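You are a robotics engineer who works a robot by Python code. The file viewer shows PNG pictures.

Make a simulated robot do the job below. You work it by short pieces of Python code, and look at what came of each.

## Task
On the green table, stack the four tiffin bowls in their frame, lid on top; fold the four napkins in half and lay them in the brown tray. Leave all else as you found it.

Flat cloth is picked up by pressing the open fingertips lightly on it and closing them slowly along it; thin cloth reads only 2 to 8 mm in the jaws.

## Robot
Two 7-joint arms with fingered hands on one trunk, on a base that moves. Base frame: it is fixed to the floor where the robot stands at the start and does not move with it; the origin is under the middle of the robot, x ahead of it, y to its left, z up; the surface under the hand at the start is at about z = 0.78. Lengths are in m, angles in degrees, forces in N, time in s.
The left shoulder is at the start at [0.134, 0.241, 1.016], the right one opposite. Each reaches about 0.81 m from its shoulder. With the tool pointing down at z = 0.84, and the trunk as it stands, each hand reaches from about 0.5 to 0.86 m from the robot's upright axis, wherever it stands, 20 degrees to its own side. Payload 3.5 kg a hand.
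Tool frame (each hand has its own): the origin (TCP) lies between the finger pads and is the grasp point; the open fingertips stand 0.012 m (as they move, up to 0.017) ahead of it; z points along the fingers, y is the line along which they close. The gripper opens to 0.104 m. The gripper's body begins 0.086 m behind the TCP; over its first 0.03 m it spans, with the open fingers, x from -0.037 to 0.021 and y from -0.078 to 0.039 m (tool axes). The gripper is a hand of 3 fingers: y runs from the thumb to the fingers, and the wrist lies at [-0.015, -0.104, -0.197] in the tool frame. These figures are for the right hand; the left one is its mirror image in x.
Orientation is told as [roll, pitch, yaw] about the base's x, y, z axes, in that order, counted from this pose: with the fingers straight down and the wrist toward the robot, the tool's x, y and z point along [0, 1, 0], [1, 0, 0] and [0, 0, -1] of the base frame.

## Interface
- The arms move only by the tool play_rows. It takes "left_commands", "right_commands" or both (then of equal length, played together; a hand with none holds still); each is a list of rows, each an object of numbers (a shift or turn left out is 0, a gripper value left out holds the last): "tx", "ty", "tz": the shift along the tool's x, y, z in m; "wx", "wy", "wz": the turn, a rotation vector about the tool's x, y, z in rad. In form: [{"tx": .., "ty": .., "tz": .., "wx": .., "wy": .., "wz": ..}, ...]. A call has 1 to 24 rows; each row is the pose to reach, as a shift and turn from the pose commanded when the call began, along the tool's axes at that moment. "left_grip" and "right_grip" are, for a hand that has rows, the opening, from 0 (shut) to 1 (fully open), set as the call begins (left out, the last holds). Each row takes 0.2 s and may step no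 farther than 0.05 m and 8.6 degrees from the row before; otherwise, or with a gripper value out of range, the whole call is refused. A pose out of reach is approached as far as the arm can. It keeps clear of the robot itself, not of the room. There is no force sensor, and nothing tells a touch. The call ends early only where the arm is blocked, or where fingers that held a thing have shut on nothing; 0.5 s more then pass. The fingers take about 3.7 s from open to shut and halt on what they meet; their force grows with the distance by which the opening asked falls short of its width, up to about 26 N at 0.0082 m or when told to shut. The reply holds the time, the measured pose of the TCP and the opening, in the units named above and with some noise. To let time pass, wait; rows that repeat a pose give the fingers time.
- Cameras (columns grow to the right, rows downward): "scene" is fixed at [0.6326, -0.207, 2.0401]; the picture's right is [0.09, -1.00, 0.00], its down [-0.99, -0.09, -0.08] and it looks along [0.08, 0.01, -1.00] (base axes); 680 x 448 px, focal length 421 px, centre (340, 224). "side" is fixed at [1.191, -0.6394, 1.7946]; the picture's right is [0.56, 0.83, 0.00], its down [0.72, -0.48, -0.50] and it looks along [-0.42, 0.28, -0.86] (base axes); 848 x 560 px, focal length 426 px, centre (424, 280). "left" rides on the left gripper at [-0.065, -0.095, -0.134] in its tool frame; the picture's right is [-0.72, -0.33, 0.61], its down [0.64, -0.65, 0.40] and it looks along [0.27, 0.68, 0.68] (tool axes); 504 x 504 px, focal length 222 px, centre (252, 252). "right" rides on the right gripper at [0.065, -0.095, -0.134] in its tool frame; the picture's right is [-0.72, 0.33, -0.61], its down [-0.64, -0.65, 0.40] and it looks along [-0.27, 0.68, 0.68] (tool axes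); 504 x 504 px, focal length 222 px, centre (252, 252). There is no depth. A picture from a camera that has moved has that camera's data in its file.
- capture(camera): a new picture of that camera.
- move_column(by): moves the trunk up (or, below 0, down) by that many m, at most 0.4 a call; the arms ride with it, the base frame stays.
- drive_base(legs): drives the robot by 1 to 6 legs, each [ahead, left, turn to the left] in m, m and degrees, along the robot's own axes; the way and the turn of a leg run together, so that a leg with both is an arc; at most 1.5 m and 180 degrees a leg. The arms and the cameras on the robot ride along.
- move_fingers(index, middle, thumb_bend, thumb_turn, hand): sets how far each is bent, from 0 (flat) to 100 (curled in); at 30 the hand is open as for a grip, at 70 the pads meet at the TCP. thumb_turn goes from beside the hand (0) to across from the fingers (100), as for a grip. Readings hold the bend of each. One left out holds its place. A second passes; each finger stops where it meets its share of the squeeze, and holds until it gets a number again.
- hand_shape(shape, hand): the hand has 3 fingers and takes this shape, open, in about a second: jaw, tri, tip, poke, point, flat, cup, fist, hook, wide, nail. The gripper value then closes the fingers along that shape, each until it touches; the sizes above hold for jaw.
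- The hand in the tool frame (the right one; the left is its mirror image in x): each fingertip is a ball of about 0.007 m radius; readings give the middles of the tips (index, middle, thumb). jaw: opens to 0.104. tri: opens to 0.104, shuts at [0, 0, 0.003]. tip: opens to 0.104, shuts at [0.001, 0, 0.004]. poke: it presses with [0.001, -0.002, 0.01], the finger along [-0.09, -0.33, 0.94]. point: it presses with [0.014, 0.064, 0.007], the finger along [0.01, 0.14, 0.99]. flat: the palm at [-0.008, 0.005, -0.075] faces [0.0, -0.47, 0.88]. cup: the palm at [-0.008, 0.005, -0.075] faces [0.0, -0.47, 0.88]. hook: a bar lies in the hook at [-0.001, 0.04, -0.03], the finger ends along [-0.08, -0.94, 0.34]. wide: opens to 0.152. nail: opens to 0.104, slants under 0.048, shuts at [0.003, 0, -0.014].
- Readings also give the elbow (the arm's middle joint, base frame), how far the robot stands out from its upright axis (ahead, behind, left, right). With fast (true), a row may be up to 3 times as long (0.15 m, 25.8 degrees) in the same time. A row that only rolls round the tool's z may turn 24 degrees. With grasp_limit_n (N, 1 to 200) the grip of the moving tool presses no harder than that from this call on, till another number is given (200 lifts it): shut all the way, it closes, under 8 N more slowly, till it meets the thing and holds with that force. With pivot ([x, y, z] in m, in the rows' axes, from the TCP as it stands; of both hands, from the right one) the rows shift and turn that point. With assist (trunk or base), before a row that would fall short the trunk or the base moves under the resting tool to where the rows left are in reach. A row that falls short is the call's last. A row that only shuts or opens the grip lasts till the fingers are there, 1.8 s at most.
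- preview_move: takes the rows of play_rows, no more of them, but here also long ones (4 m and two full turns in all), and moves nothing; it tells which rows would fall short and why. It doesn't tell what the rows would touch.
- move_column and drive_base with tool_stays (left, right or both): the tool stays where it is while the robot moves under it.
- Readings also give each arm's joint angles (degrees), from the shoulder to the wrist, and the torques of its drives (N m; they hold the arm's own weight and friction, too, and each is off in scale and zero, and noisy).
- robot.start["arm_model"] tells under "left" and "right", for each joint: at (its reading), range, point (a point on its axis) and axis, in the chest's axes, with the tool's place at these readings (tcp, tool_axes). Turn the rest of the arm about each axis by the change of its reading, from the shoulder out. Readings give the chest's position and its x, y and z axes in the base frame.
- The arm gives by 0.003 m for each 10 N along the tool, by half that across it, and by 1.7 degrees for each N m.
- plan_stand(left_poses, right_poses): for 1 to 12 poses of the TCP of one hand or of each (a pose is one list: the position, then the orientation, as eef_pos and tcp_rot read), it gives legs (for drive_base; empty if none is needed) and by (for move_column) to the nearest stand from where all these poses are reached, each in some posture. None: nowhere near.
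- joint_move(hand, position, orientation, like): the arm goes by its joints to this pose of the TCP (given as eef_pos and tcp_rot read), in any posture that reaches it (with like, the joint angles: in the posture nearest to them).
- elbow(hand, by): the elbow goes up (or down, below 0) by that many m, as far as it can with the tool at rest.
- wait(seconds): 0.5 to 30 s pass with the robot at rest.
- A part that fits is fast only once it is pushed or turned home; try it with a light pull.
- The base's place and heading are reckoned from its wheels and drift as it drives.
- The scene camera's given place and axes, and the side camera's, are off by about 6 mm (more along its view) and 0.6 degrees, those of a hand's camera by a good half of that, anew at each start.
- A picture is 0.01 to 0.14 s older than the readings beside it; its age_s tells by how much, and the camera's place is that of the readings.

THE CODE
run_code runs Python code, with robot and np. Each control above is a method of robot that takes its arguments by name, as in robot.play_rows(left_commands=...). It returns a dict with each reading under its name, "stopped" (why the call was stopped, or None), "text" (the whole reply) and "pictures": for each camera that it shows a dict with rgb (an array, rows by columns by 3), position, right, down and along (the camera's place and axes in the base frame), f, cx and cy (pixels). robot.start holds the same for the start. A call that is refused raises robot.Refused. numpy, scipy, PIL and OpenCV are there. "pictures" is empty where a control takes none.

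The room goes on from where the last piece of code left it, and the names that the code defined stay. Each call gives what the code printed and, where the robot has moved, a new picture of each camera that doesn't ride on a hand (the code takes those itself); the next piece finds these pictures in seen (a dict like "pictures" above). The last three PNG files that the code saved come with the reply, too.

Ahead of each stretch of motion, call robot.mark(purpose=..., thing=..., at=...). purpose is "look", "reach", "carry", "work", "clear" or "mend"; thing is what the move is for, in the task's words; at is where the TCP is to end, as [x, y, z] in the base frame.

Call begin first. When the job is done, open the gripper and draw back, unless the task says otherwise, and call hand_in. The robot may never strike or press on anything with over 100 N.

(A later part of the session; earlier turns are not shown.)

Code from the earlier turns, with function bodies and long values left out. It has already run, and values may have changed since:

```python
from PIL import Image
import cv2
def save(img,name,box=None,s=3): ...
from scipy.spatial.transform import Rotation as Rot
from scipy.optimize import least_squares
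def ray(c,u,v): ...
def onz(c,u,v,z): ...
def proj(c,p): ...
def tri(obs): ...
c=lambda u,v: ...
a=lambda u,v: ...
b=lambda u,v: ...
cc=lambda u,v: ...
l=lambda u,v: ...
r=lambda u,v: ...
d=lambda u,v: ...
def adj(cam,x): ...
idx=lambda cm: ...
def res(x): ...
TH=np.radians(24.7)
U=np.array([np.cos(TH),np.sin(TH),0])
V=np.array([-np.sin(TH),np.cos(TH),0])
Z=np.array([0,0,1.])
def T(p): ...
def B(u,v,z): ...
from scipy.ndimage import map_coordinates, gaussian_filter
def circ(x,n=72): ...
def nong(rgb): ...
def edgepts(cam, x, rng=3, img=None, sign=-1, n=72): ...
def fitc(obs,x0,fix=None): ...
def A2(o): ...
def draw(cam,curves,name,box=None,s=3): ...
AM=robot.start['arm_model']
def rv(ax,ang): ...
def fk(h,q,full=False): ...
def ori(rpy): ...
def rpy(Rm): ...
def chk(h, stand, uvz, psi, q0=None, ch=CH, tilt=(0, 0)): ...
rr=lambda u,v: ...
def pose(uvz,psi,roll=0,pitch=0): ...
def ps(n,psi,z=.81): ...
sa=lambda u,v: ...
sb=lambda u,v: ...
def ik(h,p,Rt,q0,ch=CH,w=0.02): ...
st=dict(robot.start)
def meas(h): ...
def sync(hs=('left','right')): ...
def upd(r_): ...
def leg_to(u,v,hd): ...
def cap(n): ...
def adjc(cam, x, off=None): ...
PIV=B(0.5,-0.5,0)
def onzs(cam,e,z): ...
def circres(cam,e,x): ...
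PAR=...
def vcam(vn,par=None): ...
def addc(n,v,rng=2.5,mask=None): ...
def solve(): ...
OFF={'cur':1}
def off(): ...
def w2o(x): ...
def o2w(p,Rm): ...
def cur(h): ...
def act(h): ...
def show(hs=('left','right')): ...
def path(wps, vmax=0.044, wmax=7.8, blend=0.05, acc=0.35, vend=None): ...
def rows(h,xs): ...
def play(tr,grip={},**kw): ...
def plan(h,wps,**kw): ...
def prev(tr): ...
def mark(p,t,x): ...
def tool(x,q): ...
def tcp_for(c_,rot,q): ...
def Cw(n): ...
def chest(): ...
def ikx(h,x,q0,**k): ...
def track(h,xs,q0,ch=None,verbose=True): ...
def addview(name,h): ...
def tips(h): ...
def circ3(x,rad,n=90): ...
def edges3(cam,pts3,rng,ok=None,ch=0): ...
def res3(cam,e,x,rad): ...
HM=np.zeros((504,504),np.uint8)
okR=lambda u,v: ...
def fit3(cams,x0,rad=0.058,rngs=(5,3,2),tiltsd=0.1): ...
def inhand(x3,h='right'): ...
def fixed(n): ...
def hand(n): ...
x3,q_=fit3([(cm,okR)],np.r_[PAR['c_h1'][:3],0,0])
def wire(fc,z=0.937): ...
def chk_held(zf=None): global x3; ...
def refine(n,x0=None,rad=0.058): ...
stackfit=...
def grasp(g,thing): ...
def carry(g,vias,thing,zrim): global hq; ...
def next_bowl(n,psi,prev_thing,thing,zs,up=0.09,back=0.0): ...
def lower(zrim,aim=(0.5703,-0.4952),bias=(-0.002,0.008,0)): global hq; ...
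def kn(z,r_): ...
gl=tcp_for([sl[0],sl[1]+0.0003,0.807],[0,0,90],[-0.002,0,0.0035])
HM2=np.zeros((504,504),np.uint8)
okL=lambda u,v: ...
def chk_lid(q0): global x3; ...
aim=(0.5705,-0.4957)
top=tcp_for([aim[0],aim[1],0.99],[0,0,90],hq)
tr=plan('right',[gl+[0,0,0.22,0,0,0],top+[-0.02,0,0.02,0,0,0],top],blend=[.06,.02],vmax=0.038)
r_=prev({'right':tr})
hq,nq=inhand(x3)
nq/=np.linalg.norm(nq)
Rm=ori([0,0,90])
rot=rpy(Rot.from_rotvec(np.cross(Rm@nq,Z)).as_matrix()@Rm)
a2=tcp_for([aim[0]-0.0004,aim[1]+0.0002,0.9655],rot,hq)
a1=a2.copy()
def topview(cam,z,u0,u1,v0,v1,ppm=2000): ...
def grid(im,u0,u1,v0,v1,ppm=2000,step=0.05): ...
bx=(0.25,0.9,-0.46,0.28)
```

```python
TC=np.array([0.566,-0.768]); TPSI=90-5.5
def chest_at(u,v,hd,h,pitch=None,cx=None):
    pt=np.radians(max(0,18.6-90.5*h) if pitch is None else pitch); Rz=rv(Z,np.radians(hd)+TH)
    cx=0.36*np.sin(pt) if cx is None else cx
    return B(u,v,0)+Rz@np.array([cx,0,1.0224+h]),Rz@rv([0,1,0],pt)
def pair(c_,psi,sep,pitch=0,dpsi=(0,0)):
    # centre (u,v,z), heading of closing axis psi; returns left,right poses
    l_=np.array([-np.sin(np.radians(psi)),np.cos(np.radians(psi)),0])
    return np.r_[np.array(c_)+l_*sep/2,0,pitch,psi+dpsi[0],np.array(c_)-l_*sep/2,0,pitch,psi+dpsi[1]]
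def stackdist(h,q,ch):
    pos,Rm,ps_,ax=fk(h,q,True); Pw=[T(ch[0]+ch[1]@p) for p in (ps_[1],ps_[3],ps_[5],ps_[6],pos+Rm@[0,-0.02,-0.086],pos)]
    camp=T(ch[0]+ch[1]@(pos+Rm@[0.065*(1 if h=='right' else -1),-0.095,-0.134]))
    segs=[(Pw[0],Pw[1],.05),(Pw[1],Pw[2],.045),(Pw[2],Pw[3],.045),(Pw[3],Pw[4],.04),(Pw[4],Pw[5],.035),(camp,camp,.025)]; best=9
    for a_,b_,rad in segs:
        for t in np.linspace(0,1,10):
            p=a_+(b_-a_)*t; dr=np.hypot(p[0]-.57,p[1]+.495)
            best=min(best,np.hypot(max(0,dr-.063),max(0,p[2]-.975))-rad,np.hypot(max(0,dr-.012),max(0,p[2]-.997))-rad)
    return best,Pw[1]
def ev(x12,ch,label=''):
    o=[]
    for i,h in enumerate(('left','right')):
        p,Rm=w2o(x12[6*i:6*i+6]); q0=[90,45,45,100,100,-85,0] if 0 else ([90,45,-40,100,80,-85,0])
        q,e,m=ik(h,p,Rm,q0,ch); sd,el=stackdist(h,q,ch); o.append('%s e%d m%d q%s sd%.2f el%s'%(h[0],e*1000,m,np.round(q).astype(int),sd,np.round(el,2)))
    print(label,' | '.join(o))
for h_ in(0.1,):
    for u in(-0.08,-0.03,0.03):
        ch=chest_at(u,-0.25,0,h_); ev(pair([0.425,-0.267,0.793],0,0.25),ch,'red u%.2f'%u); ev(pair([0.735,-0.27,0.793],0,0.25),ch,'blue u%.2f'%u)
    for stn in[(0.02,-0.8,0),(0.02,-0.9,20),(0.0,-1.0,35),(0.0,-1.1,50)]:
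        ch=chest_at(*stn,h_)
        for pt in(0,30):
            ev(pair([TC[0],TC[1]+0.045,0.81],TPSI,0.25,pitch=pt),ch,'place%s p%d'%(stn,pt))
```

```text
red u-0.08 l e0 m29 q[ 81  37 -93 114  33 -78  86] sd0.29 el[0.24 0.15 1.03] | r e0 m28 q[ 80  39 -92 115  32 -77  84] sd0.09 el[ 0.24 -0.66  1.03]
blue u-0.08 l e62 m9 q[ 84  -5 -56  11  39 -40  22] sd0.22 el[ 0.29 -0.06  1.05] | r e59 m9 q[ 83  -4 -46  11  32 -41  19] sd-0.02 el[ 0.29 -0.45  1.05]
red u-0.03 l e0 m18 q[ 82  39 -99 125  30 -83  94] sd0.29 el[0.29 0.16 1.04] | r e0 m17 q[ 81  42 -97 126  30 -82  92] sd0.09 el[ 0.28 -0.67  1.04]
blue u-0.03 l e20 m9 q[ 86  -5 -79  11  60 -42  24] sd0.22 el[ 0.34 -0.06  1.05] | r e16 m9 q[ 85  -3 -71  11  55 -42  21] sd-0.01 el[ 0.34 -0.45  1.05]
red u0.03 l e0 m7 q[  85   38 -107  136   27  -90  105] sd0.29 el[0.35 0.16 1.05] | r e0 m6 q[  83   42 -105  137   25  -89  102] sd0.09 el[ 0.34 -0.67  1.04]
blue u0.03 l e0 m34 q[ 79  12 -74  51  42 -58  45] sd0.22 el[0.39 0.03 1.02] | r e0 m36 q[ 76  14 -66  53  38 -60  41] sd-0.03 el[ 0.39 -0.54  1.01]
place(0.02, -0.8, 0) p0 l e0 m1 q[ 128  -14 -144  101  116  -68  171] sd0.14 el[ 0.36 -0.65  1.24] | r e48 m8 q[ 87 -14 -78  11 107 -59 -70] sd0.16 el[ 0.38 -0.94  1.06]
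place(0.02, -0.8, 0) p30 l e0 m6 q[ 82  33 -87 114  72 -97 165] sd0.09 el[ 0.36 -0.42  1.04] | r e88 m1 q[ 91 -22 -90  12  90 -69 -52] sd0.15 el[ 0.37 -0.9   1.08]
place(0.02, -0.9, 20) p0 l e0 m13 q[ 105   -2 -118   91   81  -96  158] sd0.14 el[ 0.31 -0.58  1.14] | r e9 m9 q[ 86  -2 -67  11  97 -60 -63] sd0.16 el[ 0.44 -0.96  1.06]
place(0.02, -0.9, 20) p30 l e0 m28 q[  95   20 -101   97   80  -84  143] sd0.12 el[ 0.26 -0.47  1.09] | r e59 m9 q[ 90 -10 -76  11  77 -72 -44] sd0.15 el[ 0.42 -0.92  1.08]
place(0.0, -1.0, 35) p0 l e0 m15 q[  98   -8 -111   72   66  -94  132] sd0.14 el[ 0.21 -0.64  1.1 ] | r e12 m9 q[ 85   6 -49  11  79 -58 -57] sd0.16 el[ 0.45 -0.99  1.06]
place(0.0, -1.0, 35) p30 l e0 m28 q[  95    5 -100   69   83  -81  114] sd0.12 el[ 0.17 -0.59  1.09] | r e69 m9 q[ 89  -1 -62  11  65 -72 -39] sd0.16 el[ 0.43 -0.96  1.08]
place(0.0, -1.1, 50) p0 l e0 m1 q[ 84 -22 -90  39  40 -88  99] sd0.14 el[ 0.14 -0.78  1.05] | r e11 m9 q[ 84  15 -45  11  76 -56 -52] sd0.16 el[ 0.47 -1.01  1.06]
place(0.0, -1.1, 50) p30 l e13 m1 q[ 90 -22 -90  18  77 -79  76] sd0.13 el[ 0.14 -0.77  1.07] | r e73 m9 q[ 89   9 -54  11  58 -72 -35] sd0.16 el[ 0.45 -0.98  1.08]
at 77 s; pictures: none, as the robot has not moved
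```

```python
for h_ in(0.0,):
    for u in(-0.12,-0.08,-0.04):
        ch=chest_at(u,-0.2,0,h_); ev(pair([0.425,-0.267,0.793],0,0.25),ch,'red u%.2f'%u)
    for stn in[(0.03,-0.27,0),(0.03,-0.15,0),(0.03,-0.1,-12)]:
        ch=chest_at(*stn,h_); ev(pair([0.735,-0.27,0.793],0,0.25),ch,'blue %s'%(stn,))
    for stn in[(0.03,-0.85,15),(0.02,-0.9,25),(0.01,-1.0,35),(0.01,-0.95,40),(0.0,-1.1,50),(0.0,-1.15,40)]:
        ch=chest_at(*stn,h_)
        for pt,dv in((-20,-0.045),(0,-0.045),(0,0.045),(25,0.045)):
            ev(pair([TC[0],TC[1]+dv,0.81],TPSI,0.25,pitch=pt),ch,'pl%s p%d %.2f'%(stn,pt,dv))
```

```text
red u-0.12 l e0 m25 q[ 115   28 -102  119   53  -81   96] sd0.29 el[0.29 0.16 1.04] | r e0 m17 q[108  51 -95 127  50 -78  81] sd0.09 el[ 0.22 -0.66  1.01]
red u-0.08 l e0 m17 q[ 119   27 -106  127   54  -84  105] sd0.29 el[0.33 0.15 1.06] | r e0 m8 q[110  54 -98 136  49 -81  87] sd0.09 el[ 0.25 -0.67  1.02]
red u-0.04 l e0 m9 q[ 122   25 -109  135   55  -86  114] sd0.29 el[0.37 0.15 1.07] | r e5 m1 q[100  55 -88 143  47 -89  87] sd0.08 el[ 0.29 -0.67  0.99]
blue (0.03, -0.27, 0) l e0 m45 q[102  28 -85  82  53 -70  59] sd0.22 el[0.44 0.09 0.99] | r e0 m44 q[103  25 -86  80  53 -70  61] sd-0.04 el[ 0.45 -0.61  0.99]
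blue (0.03, -0.15, 0) l e0 m31 q[104   8 -88  68  53 -72  65] sd0.22 el[0.47 0.11 0.99] | r e0 m46 q[ 96  41 -75  85  54 -69  46] sd-0.04 el[ 0.41 -0.57  0.97]
blue (0.03, -0.1, -12) l e0 m39 q[107  22 -93  81  53 -76  77] sd0.22 el[0.51 0.13 1.01] | r e0 m45 q[ 99  22 -76  64  58 -63  32] sd-0.04 el[ 0.37 -0.51  0.97]
pl(0.03, -0.85, 15) p-20 -0.04 l e136 m1 q[  14  -22  -61  110  -89 -114   73] sd0.17 el[ 0.12 -0.72  0.75] | r e0 m50 q[ 73  36 -41  82  95 -65 -44] sd0.24 el[ 0.48 -1.15  0.89]
pl(0.03, -0.85, 15) p0 -0.04 l e0 m1 q[ 136  -21 -111   92  112  -97  171] sd0.20 el[ 0.37 -0.65  1.13] | r e0 m47 q[ 96  35 -70  77  96 -68 -33] sd0.24 el[ 0.51 -1.13  0.97]
pl(0.03, -0.85, 15) p0 0.04 l e0 m4 q[ 146  -10 -122  108  113  -84  168] sd0.14 el[ 0.35 -0.59  1.18] | r e0 m42 q[ 98  20 -72  65  92 -66 -30] sd0.16 el[ 0.52 -1.05  0.97]
pl(0.03, -0.85, 15) p25 0.04 l e0 m10 q[ 143   11 -120  117  110  -68  161] sd0.12 el[ 0.34 -0.49  1.17] | r e0 m20 q[111  -3 -91  31  99 -81 -36] sd0.14 el[ 0.5  -0.93  1.03]
pl(0.02, -0.9, 25) p-20 -0.04 l e126 m1 q[  21  -22  -63  106  -81 -114   71] sd0.18 el[ 0.12 -0.74  0.75] | r e0 m52 q[ 66  45 -34  88  92 -63 -39] sd0.24 el[ 0.49 -1.17  0.88]
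pl(0.02, -0.9, 25) p0 -0.04 l e0 m1 q[ 126  -22 -105   86   98 -106  162] sd0.19 el[ 0.33 -0.64  1.09] | r e0 m49 q[ 94  45 -69  83  95 -66 -27] sd0.24 el[ 0.53 -1.14  0.97]
pl(0.02, -0.9, 25) p0 0.04 l e0 m13 q[ 137  -10 -116  100  102  -92  159] sd0.14 el[ 0.31 -0.58  1.14] | r e0 m50 q[ 97  30 -71  70  90 -65 -24] sd0.16 el[ 0.54 -1.06  0.97]
pl(0.02, -0.9, 25) p25 0.04 l e0 m21 q[ 132    9 -111  106  103  -79  150] sd0.12 el[ 0.29 -0.49  1.13] | r e0 m32 q[111  10 -92  41  98 -80 -29] sd0.14 el[ 0.53 -0.95  1.03]
pl(0.01, -1.0, 35) p-20 -0.04 l e94 m1 q[  34  -22  -59  101  -67 -114   68] sd0.19 el[ 0.13 -0.79  0.76] | r e0 m55 q[ 65  47 -32  88  87 -58 -31] sd0.24 el[ 0.52 -1.19  0.88]
pl(0.01, -1.0, 35) p0 -0.04 l e0 m4 q[ 127  -18 -107   85   91 -101  148] sd0.22 el[ 0.27 -0.67  1.1 ] | r e0 m51 q[ 94  47 -68  80  91 -64 -21] sd0.24 el[ 0.55 -1.16  0.97]
pl(0.01, -1.0, 35) p0 0.04 l e0 m16 q[ 131   -6 -114   93   90  -93  143] sd0.14 el[ 0.24 -0.61  1.12] | r e0 m51 q[ 98  30 -70  63  88 -64 -22] sd0.16 el[ 0.55 -1.07  0.97]
pl(0.01, -1.0, 35) p25 0.04 l e0 m31 q[ 125    9 -107   92   97  -84  130] sd0.12 el[ 0.21 -0.54  1.09] | r e4 m9 q[110   0 -88  11  96 -82 -38] sd0.14 el[ 0.49 -0.92  1.02]
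pl(0.01, -0.95, 40) p-20 -0.04 l e129 m1 q[  32  -22  -70   99  -63 -114   74] sd0.19 el[ 0.1  -0.74  0.76] | r e0 m47 q[ 45  57 -11  96  92 -62 -35] sd0.24 el[ 0.5  -1.18  0.88]
pl(0.01, -0.95, 40) p0 -0.04 l e35 m1 q[ 111  -22  -93   84   73 -114  146] sd0.21 el[ 0.25 -0.61  1.03] | r e0 m50 q[ 84  64 -59  91  94 -65 -23] sd0.24 el[ 0.55 -1.15  0.97]
pl(0.01, -0.95, 40) p0 0.04 l e0 m4 q[ 124  -18 -106   82   85 -101  141] sd0.14 el[ 0.24 -0.6   1.08] | r e0 m51 q[ 93  50 -68  80  89 -63 -18] sd0.16 el[ 0.57 -1.08  0.97]
pl(0.01, -0.95, 40) p25 0.04 l e0 m18 q[ 123   -5 -103   84   97  -85  131] sd0.12 el[ 0.21 -0.53  1.08] | r e0 m35 q[112  32 -93  57  97 -79 -20] sd0.14 el[ 0.56 -0.98  1.03]
pl(0.0, -1.1, 50) p-20 -0.04 l e74 m1 q[  62  -22  -67   82  -29 -114   82] sd0.19 el[ 0.13 -0.78  0.83] | r e0 m55 q[ 55  54 -21  88  83 -56 -27] sd0.24 el[ 0.54 -1.21  0.89]
pl(0.0, -1.1, 50) p0 -0.04 l e6 m1 q[ 107  -22  -90   69   57 -110  120] sd0.22 el[ 0.18 -0.73  1.01] | r e0 m52 q[ 91  57 -65  79  89 -63 -17] sd0.24 el[ 0.57 -1.17  0.97]
pl(0.0, -1.1, 50) p0 0.04 l e0 m8 q[ 117  -15 -103   67   70  -95  115] sd0.14 el[ 0.16 -0.69  1.05] | r e0 m51 q[ 96  39 -66  59  85 -63 -20] sd0.16 el[ 0.56 -1.07  0.97]
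pl(0.0, -1.1, 50) p25 0.04 l e0 m13 q[116 -10 -99  55  90 -88  99] sd0.12 el[ 0.15 -0.67  1.05] | r e13 m9 q[109  12 -79  11  86 -81 -35] sd0.15 el[ 0.49 -0.94  1.02]
pl(0.0, -1.15, 40) p-20 -0.04 l e27 m1 q[  53  -22  -47   88  -53 -114   63] sd0.21 el[ 0.16 -0.87  0.8 ] | r e0 m55 q[ 78  32 -41  69  79 -54 -29] sd0.24 el[ 0.53 -1.21  0.9 ]
pl(0.0, -1.15, 40) p0 -0.04 l e0 m17 q[ 127   -5 -113   84   83  -92  131] sd0.22 el[ 0.2  -0.74  1.1 ] | r e0 m48 q[ 96  25 -60  52  81 -67 -25] sd0.24 el[ 0.54 -1.15  0.97]
pl(0.0, -1.15, 40) p0 0.04 l e0 m25 q[ 124    5 -113   82   76  -90  121] sd0.14 el[ 0.17 -0.69  1.09] | r e18 m9 q[105   1 -61  11  84 -60 -41] sd0.17 el[ 0.48 -1.04  1.01]
pl(0.0, -1.15, 40) p25 0.04 l e0 m30 q[ 119   12 -105   71   92  -84  102] sd0.12 el[ 0.15 -0.66  1.06] | r e76 m9 q[107  -4 -54  11  59 -76 -31] sd0.18 el[ 0.46 -1.02  1.02]
at 77 s; pictures: none, as the robot has not moved
```

```python
c0=cur('right'); w1=c0+[0,0,0.06,0,0,0]; w1[3:]=[0,0,88]
mark('clear','tiffin lid',w1)
play({'right':[c0+[0,0,0.003,0,0,0]]*4},grip={'right':0.33}); print(st['right_opening'])
if st['right_opening']>0.035:
    play({'right':plan('right',[w1])}); show(['right']); print(st['right_elbow'])
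    k=stackfit(0.9695,rad=0.0583)
    def basew():
        # base pose in world-table coordinates, from the chest reading
        cp,ca=chest(); hd=np.arctan2(-ca[0,1],ca[1,1]); sp=-ca[2,0]
        p=cp-0.36*sp*np.array([np.cos(hd),np.sin(hd),0]); o=off(); pw=rv(Z,o[2])@(p-PIV)+PIV+[o[0],o[1],0]
        return np.r_[T(pw)[:2],np.degrees(hd+o[2]-TH)]
    def leg(a_,b_):
        th=np.radians(b_[2]-a_[2]); dd=rv(Z,-np.radians(a_[2]))[:2,:2]@(np.array(b_[:2])-a_[:2])
        if abs(th)>1e-4: dd=np.linalg.solve(np.array([[np.sin(th),-(1-np.cos(th))],[1-np.cos(th),np.sin(th)]])/th,dd)
        return [float(dd[0]),float(dd[1]),float(np.degrees(th))]
    def drive(stands,**kw):
        a_=basew(); lg=[]
        for b_ in stands: lg.append(leg(a_,b_)); a_=np.array(b_,float)
        r_=upd(robot.drive_base(legs=lg,**kw)); sync()
        n=OFF['cur']+1; PAR['o%d'%n]=off().copy(); OFF['cur']=n; print('legs',np.round(lg,3).tolist(),'base',basew()); return r_
    print(basew())
```

```text
0.0441
right act [ 0.5668 -0.5005  1.0456  0.      0.     87.9668] cmd [ 0.5669 -0.4995  1.0458] open 0.0479 q [116.2, 6.3, -53.7, 72.4, 98.6, -92.4, -16.4]
t 80.0 chest [0.3608, -0.4242, 1.0235] [0.8634, 0.392, -0.3175]
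[0.752, -0.522, 1.074]
stack [ 0.57   -0.4957  0.9676] [-0.4086 -0.7015] [(55, 0.4), (76, 0.1), (20, 0.09)]
[ 0.0361 -0.5462 -0.2134]
at 80 s; pictures: scene, side, b.png, c.png
```

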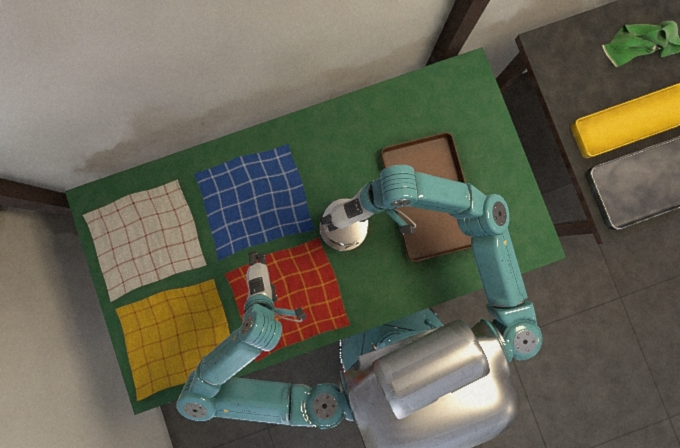

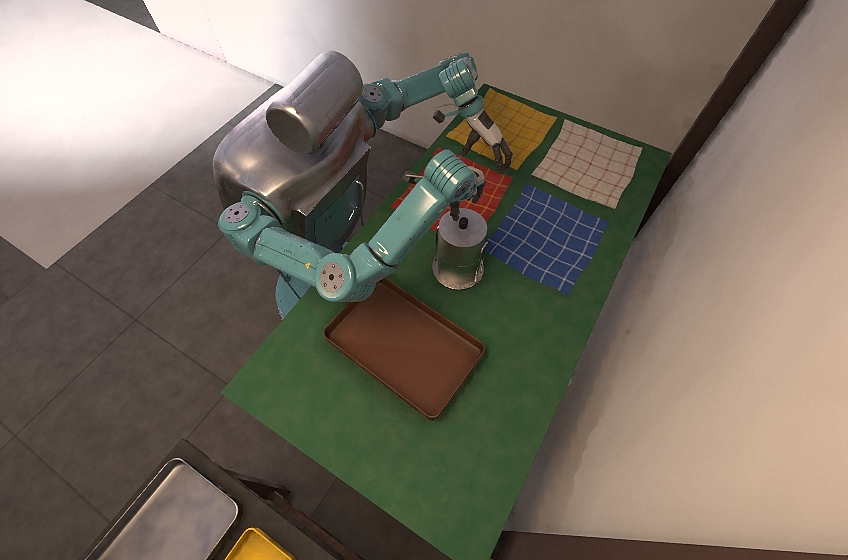

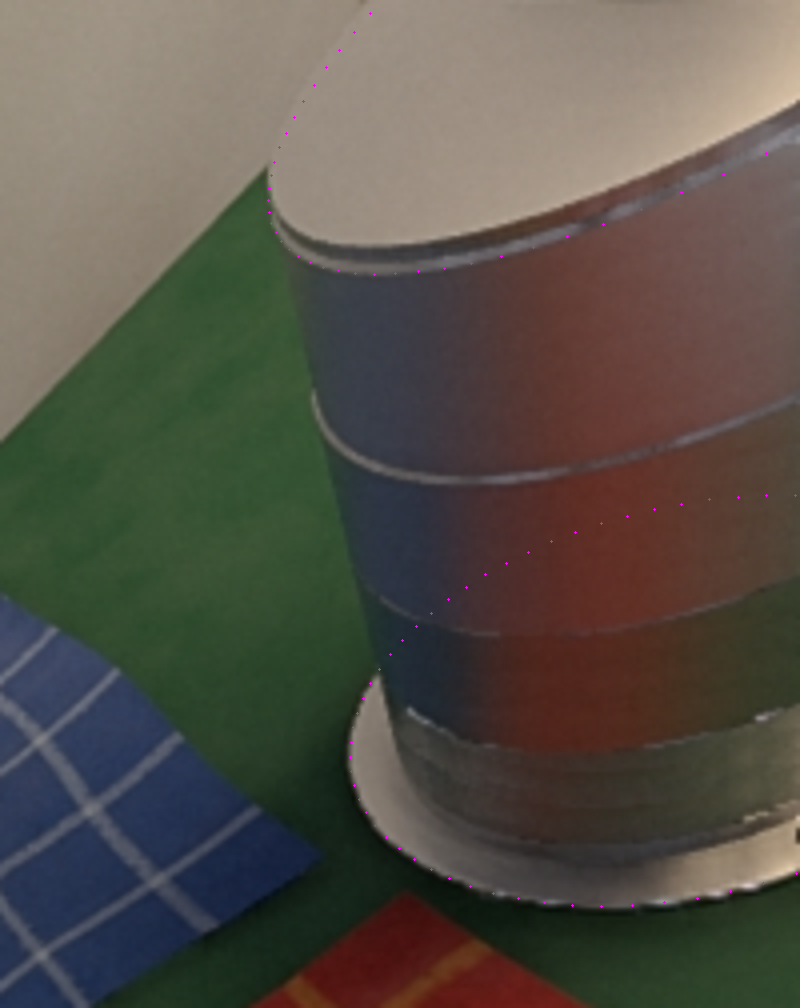

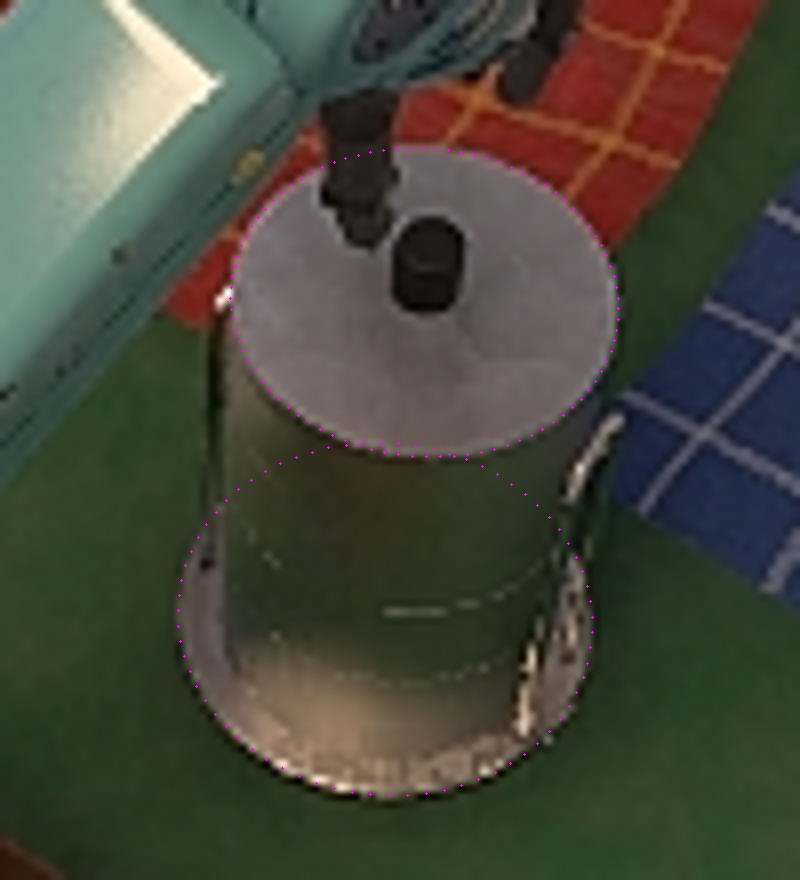

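```python
cm=hand('right'); x,q_=fit3([(cm,okL)],np.r_[B(0.5703,-0.4957,0.9695),0,0],rad=0.0583,rngs=(4,3,2)); print(T(x[:3]),np.degrees(x[3:]),q_)
draw(cm,[circ3(x,.0583)],'a.png',(100,220,300,420),5)
ims=np.mean([cap('left')['rgb'].astype(float) for i in range(4)],0).astype(np.uint8)
save(ims,'b.png',(364,10,504,90),9)
def green(rgb):
    f=rgb.astype(np.float32); return np.clip((f[...,1]-np.maximum(f[...,0],f[...,2]))/(f[...,1]+5)/0.25,0,1)
NC={'red':(0.425,-0.267),'blue':(0.735,-0.268),'yellow':(0.425,0.08),'white':(0.735,0.08)}
OUT={}; bx=(0.262,0.92,-0.46,0.259); ppm=1000
def outline(cam,c_,bx,z=0.783):
    im=topview(cam,z,*bx,ppm=ppm); m=(green(im)<0.5).astype(np.uint8); m=cv2.morphologyEx(m,cv2.MORPH_OPEN,np.ones((3,3)))
    n,lab=cv2.connectedComponents(m); k=lab[int((bx[1]-c_[0])*ppm),int((bx[3]-c_[1])*ppm)]
    ct=max(cv2.findContours((lab==k).astype(np.uint8),cv2.RETR_EXTERNAL,cv2.CHAIN_APPROX_NONE)[0],key=len)[:,0]
    return np.stack([bx[1]-ct[:,1]/ppm,bx[3]-ct[:,0]/ppm],1)
from scipy.ndimage import gaussian_filter1d
for n,c_ in NC.items():
    o=outline(vcam('S') if n in('red','blue') else vcam('S4'),c_,bx); o=gaussian_filter1d(o,3,axis=0,mode='wrap'); OUT[n]=o
    print(n,len(o),o.min(0),o.max(0))
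im=topview(vcam('D'),0.783,*bx,ppm=1500)
for o in OUT.values():
    for u,v in o[::5]: cv2.circle(im,(int((bx[3]-v)*1500),int((bx[1]-u)*1500)),1,(255,0,255),-1)
Image.fromarray(im).save('c.png')
```

```text
[ 0.5708 -0.4968  0.9702] [-0.5416  0.035 ] [(60, 0.1)]
red 1416 [ 0.2811 -0.46  ] [ 0.6329 -0.1097]
blue 1153 [ 0.591 -0.425] [ 0.8817 -0.1071]
yellow 2555 [ 0.263 -0.46 ] [0.6361 0.2438]
white 1153 [ 0.593 -0.079] [0.8828 0.2318]
at 80 s; pictures: a.png, b.png, c.png
```

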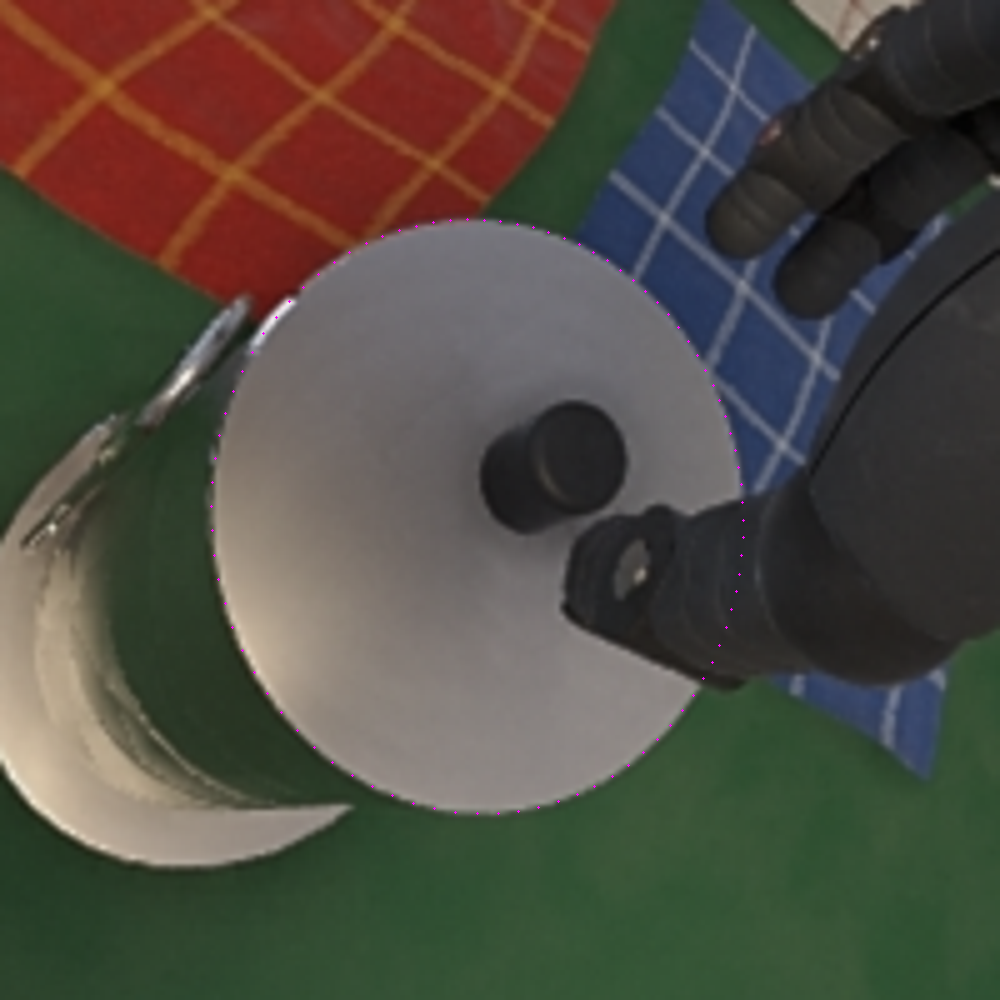

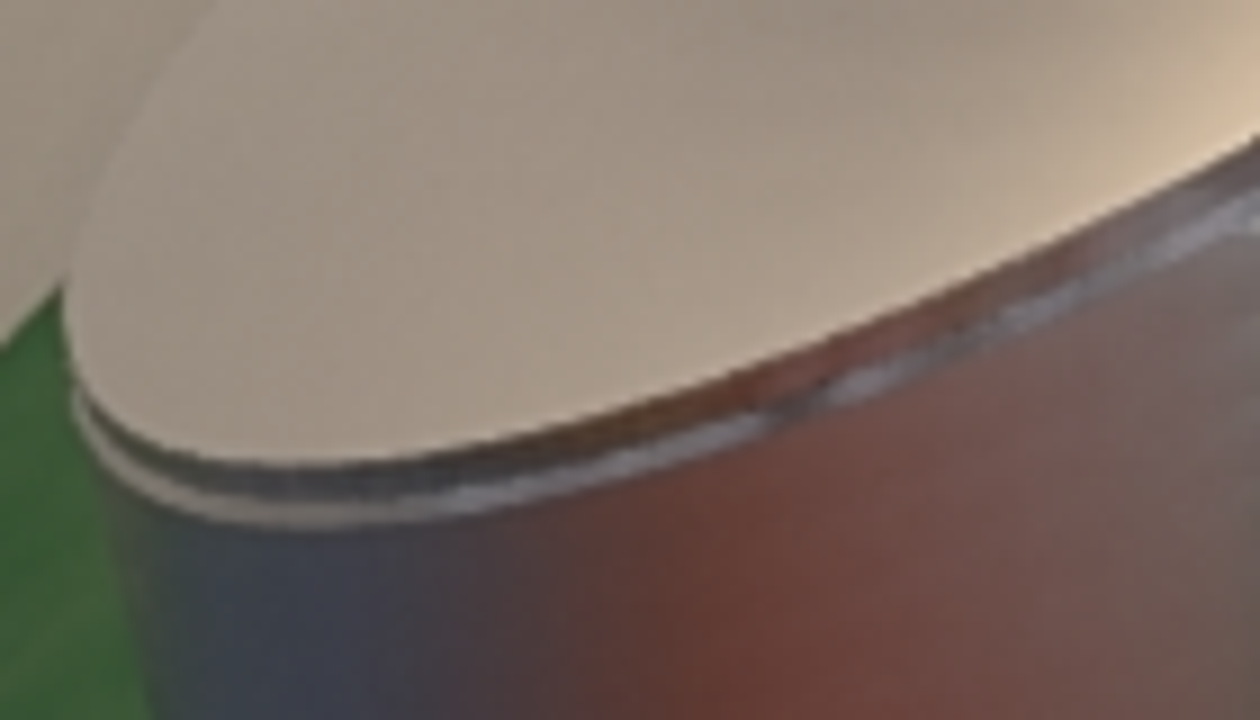

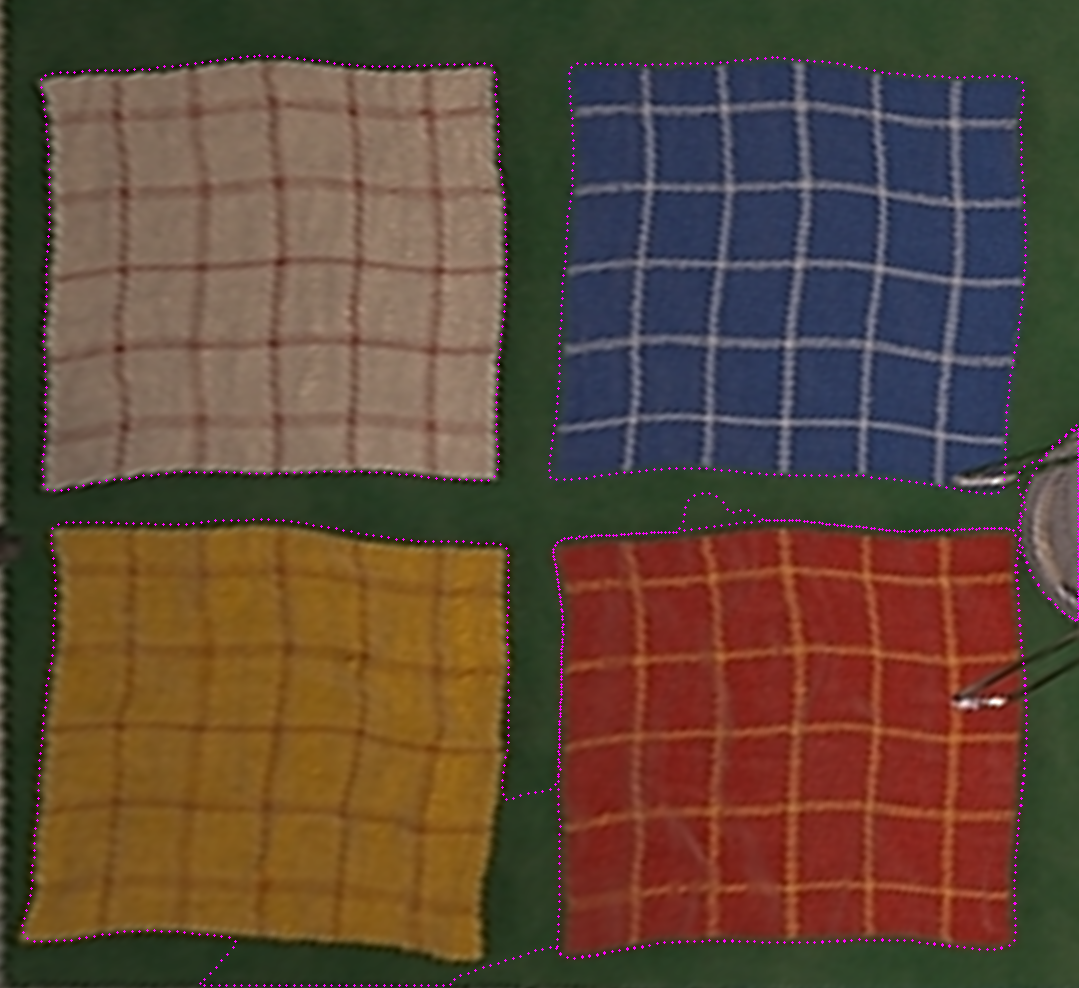

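```python
OUT['yellow']=gaussian_filter1d(outline(vcam('D'),NC['yellow'],(0.27,0.585,-0.1,0.254)),3,axis=0,mode='wrap')
OUT['red']=gaussian_filter1d(outline(vcam('S'),NC['red'],(0.27,0.585,-0.421,-0.095)),3,axis=0,mode='wrap')
def midline(n,inset=0.025):
    o=OUT[n]; cu=(o[:,0].min()+o[:,0].max())/2; s=o[np.abs(o[:,0]-cu)<0.012]; vl,vr=s[:,1].max()-inset-0.001,s[:,1].min()+inset+0.001; r_=[]
    for v in(vl,vr):
        k=o[np.abs(o[:,1]-v)<0.006]; r_.append([(k[k[:,0]>cu,0].mean()+k[k[:,0]<cu,0].mean())/2,v])
    return np.array(r_)
for n in OUT: print(n,OUT[n].min(0),OUT[n].max(0),midline(n).ravel())
LEFT=['red','blue','yellow','white']
def seg(p,q,z,n=40):
    p=np.array(p);q=np.array(q); dd=(q-p)/np.linalg.norm(q-p); nn=np.array([dd[1],-dd[0]])
    return [(np.r_[p+(q-p)*t,z],nn) for t in np.linspace(0.03,0.97,n)]
def feats():
    # points with the normal toward the green side
    F=[]
    for n in LEFT:
        o=OUT[n]; tg=np.roll(o,-4,0)-np.roll(o,4,0); nn=np.stack([tg[:,1],-tg[:,0]],1); nn/=np.linalg.norm(nn,axis=1)[:,None]
        if ((o-o.mean(0))*nn).sum()<0: nn=-nn
        F+=[(np.r_[o[i]-0.001*nn[i],0.783],nn[i]) for i in range(0,len(o),20)]
    cs_=[T(PAR['p_tab_'+k])[:2] for k in('nr','nl','fl','fr')]; ctr=np.mean(cs_,0)
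    for i in range(4):
        F+=[(p,nn if (ctr-p[:2])@nn>0 else -nn) for p,nn in seg(cs_[i],cs_[(i+1)%4],0.781,50)]
    return F
def register(hs=('left','right'),rngs=(0.025,0.012,0.006,0.004),extra=None,pic=True):
    raw={h:cap(h) for h in hs}; key='o%d'%OFF['cur']; F=feats()+(extra or []); o0=PAR[key].copy()
    for rng in rngs:
        ob=[]
        for h in hs:
            cm=adjc(raw[h],PAR[h],PAR[key]); g=gaussian_filter(green(cm['rgb']),0.6); s=np.linspace(-rng-0.004,rng+0.004,81)
            for p,nn in F:
                ln_=np.array([B(p[0]+nn[0]*t,p[1]+nn[1]*t,p[2]) for t in s])
                if ((ln_-cm['position'])@cm['along']).min()<0.05: continue
                q=proj(cm,ln_)
                if q.min()<2 or q.max()>501: continue
                pxm=np.linalg.norm(q[-1]-q[0])/(s[-1]-s[0])
                if pxm<200: continue
                uu=q[40]; uu=(uu[0],uu[1]) if h=='right' else (504-uu[0],uu[1])
                if HM[int(uu[1]),int(uu[0])] or HM2[int(uu[1]),int(uu[0])]: continue
                pr=map_coordinates(g,[q[:,1]-.5,q[:,0]-.5],order=1); cr=np.where((pr[:-1]<0.5)&(pr[1:]>=0.5))[0]
                if len(cr)!=1 or pr[-1]<0.6 and pr[cr[0]:].max()<0.8: continue
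                i=cr[0]; t=(0.5-pr[i])/(pr[i+1]-pr[i]); ob.append((h,p,nn,q[i]+t*(q[i+1]-q[i]),min(1,pxm/600)))
        def f(x):
            cs_={h:adjc(raw[h],PAR[h],x*0.001) for h in hs}
            return np.r_[[w*((T(onz(cs_[h],*e,p[2]))[:2]-p[:2])@nn)/0.0012 for h,p,nn,e,w in ob],(x*0.001-o0)/[.02,.02,.015]]
        s_=least_squares(f,PAR[key]*1000,loss='cauchy'); PAR[key]=s_.x*0.001
    cov=np.linalg.inv(s_.jac.T@s_.jac)
    print('offset',PAR[key],'change',PAR[key]-o0,'n',len(ob),'med',np.median(np.abs(s_.fun))*1.2,'sd mm',np.sqrt(np.diag(cov)))
    if pic:
        for h,nme in zip(hs,('a.png','b.png')): draw(adjc(raw[h],PAR[h],PAR[key]),[np.array([B(*p) for p,nn in F if (B(*p)-raw[h]['position'])@raw[h]['along']>0.05])],nme,None,2)
ml=midline('red')
mark('reach','red napkin',[*ml[1],0.793])
drive([(-0.105,-0.26,0)]); register(); show()
```

```text
red [ 0.2811 -0.42  ] [ 0.573  -0.1097] [ 0.4231 -0.1392  0.4275 -0.394 ]
blue [ 0.591 -0.425] [ 0.8817 -0.1071] [ 0.7402 -0.142   0.73   -0.3985]
yellow [ 0.2765 -0.0828] [0.5738 0.2494] [ 0.4314  0.2078  0.4177 -0.0544]
white [ 0.593 -0.079] [0.8828 0.2318] [ 0.7344  0.202   0.7385 -0.053 ]
legs [[-0.142, 0.286, 0.213]] base [-0.1    -0.2666 -0.157 ]
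offset [-0.0005 -0.0052  0.0039] change [-0.0045  0.004   0.0027] n 305 med 0.9621363723344745 sd mm [0.4295 0.2408 0.8647]
left act [ 0.3644  0.0256  0.9516  0.      0.     -0.0774] cmd [0.3644 0.0256 0.9516] open 0.1037 q [92.2, 69.9, -38.3, 135.8, 78.8, -101.5, 56.9]
right act [ 0.4276 -0.215   1.0456  0.      0.     88.2226] cmd [ 0.4276 -0.215   1.0456] open 0.0479 q [116.2, 6.4, -53.8, 72.5, 98.6, -92.4, -16.4]
t 82.4 chest [0.1205, -0.2267, 1.0235] [0.8631, 0.3929, -0.3174]
at 82 s; pictures: scene, side, a.png, b.png
```

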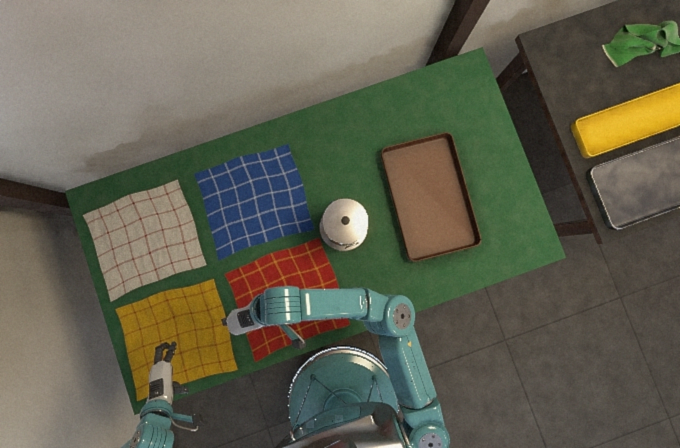

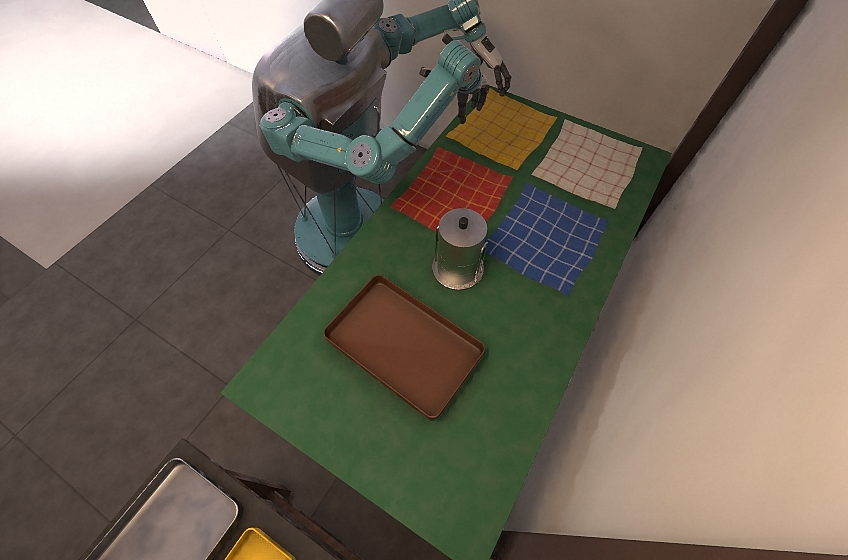

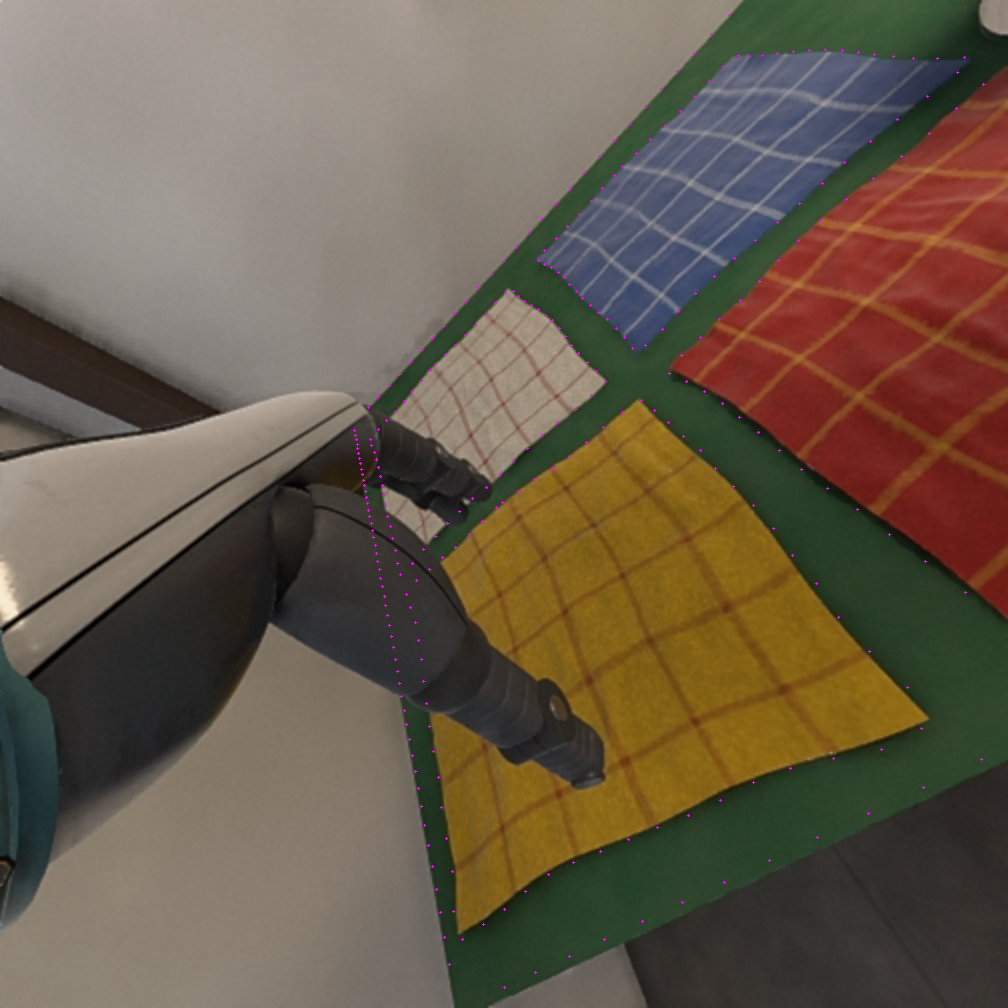

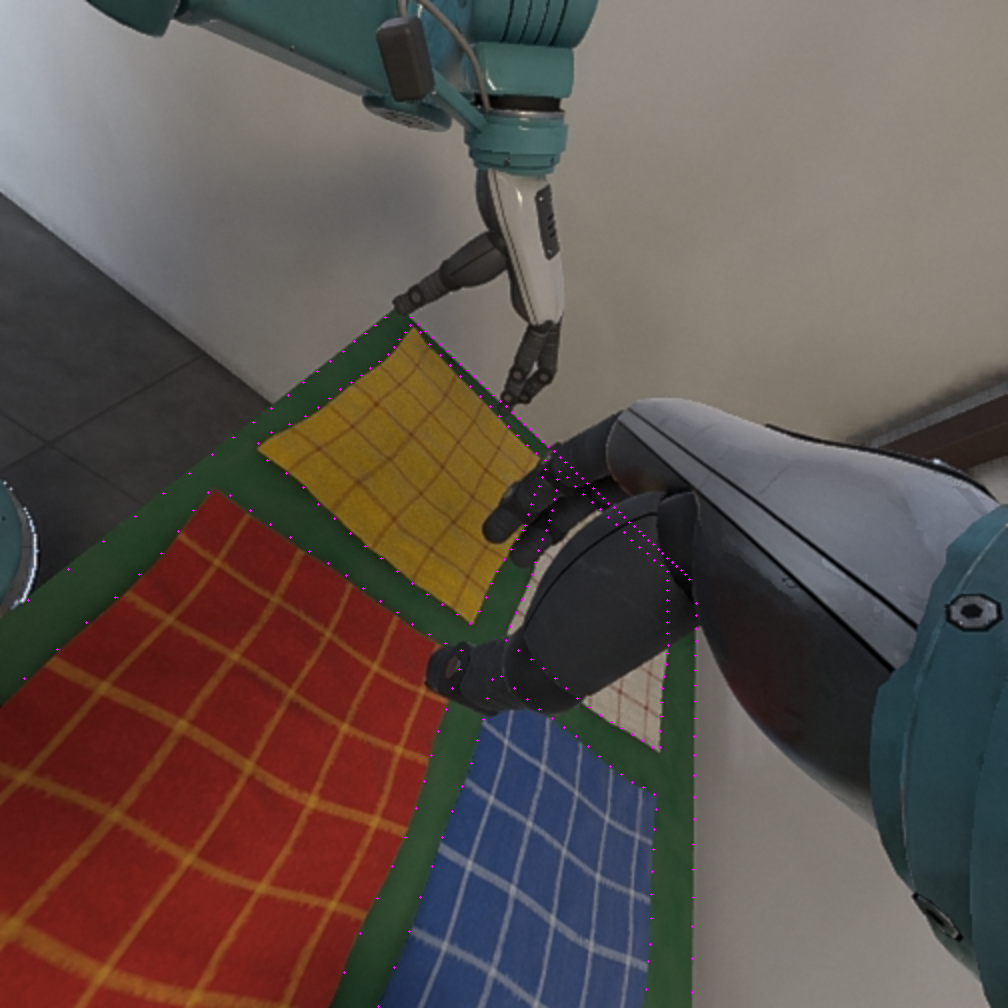

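```python
def cur2(): return np.r_[cur('left'),cur('right')]
def sp(xs): xs=np.array(xs); return {'left':xs[:,:6],'right':xs[:,6:]}
def plan2(wps,**kw): return path([cur2()]+[np.array(w,float) for w in wps],**kw)
def dz(x,d): x=np.array(x,float); x[2]+=d; x[8]+=d; return x
def G2(w): return {'left':w/0.104,'right':w/0.152}
def pinchpose(ml,z,dpsi=(0,0)):
    d_=ml[0]-ml[1]; psi=np.degrees(np.arctan2(-d_[0],d_[1]))
    return np.r_[ml[0],z,0,0,psi+dpsi[0],ml[1],z,0,0,psi+dpsi[1]]
def clear2(tr,ch=None):
    for h in('left','right'):
        o=track(h,sp(tr)[h],st[h+'_joint angles'],ch=ch,verbose=False); sd=[stackdist(h,q,ch or chest())[0] for q,e in o]
        lo,hi=np.array(AM[h]['range']).T
        print(h,'end q',np.round(o[-1][0]),'max err',round(max(e for q,e in o)*1000),'min margin',round(min(np.minimum(q-lo,hi-q).min() for q,e in o)),'max j2',round(max(q[1] for q,e in o)),'stack dist',round(min(sd),3))
pp=pinchpose(ml,0.7935)
tr=plan2([dz(pp,0.10),dz(pp,0.02)],blend=0.06); clear2(tr); r_=prev(sp(tr))
if 'every row' in r_['text']:
    play(sp(tr),grip=G2(0.05)); show(); print(st['left_fingertips'],st['right_fingertips'])
    for h,nme in(('left','a.png'),('right','b.png')): draw(hand(h),[np.array([B(*p) for p,nn in feats()[:58]]),tips('left'),tips('right')],nme,None,2)
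```

```text
left end q [  86.   37.  -67.  128.   43. -103.   77.] max err 0 min margin 5 max j2 69 stack dist 0.29
right end q [ 94.  41. -75. 128.  47. -95.  78.] max err 0 min margin 16 max j2 41 stack dist 0.077
15 rows; every row is in reach
left fingertips at the last pose, as now bent (base frame): [[0.499, 0.076, 0.81], [0.493, 0.092, 0.809], [0.391, 0.031, 0.812]]
right fingertips at the last pose, as now bent (base frame): [[0.58, -0.155, 0.809], [0.588, -0.17, 0.809], [0.524, -0.188, 0.81]]
left act [ 0.4229 -0.139   0.8132  0.1     0.1     1.0226] cmd [ 0.4231 -0.1392  0.8135] open 0.0494 q [92.8, 38.7, -74.5, 127.8, 46.3, -98.2, 81.1]
right act [ 0.4272 -0.3939  0.813   0.1     0.      0.9226] cmd [ 0.4275 -0.394   0.8135] open 0.0479 q [92.7, 41.2, -74.3, 127.8, 46.8, -94.9, 78.0]
t 86.2 chest [0.1198, -0.2266, 1.0244] [0.8634, 0.393, -0.3164]
[[-0.0065, 0.0316, 0.0035], [0.0109, 0.0311, 0.0041], [-0.0001, -0.0332, 0.0032]] [[0.0067, 0.0325, 0.0042], [-0.0115, 0.0319, 0.0042], [-0.0004, -0.0334, 0.0029]]
at 86 s; pictures: scene, side, a.png, b.png
```

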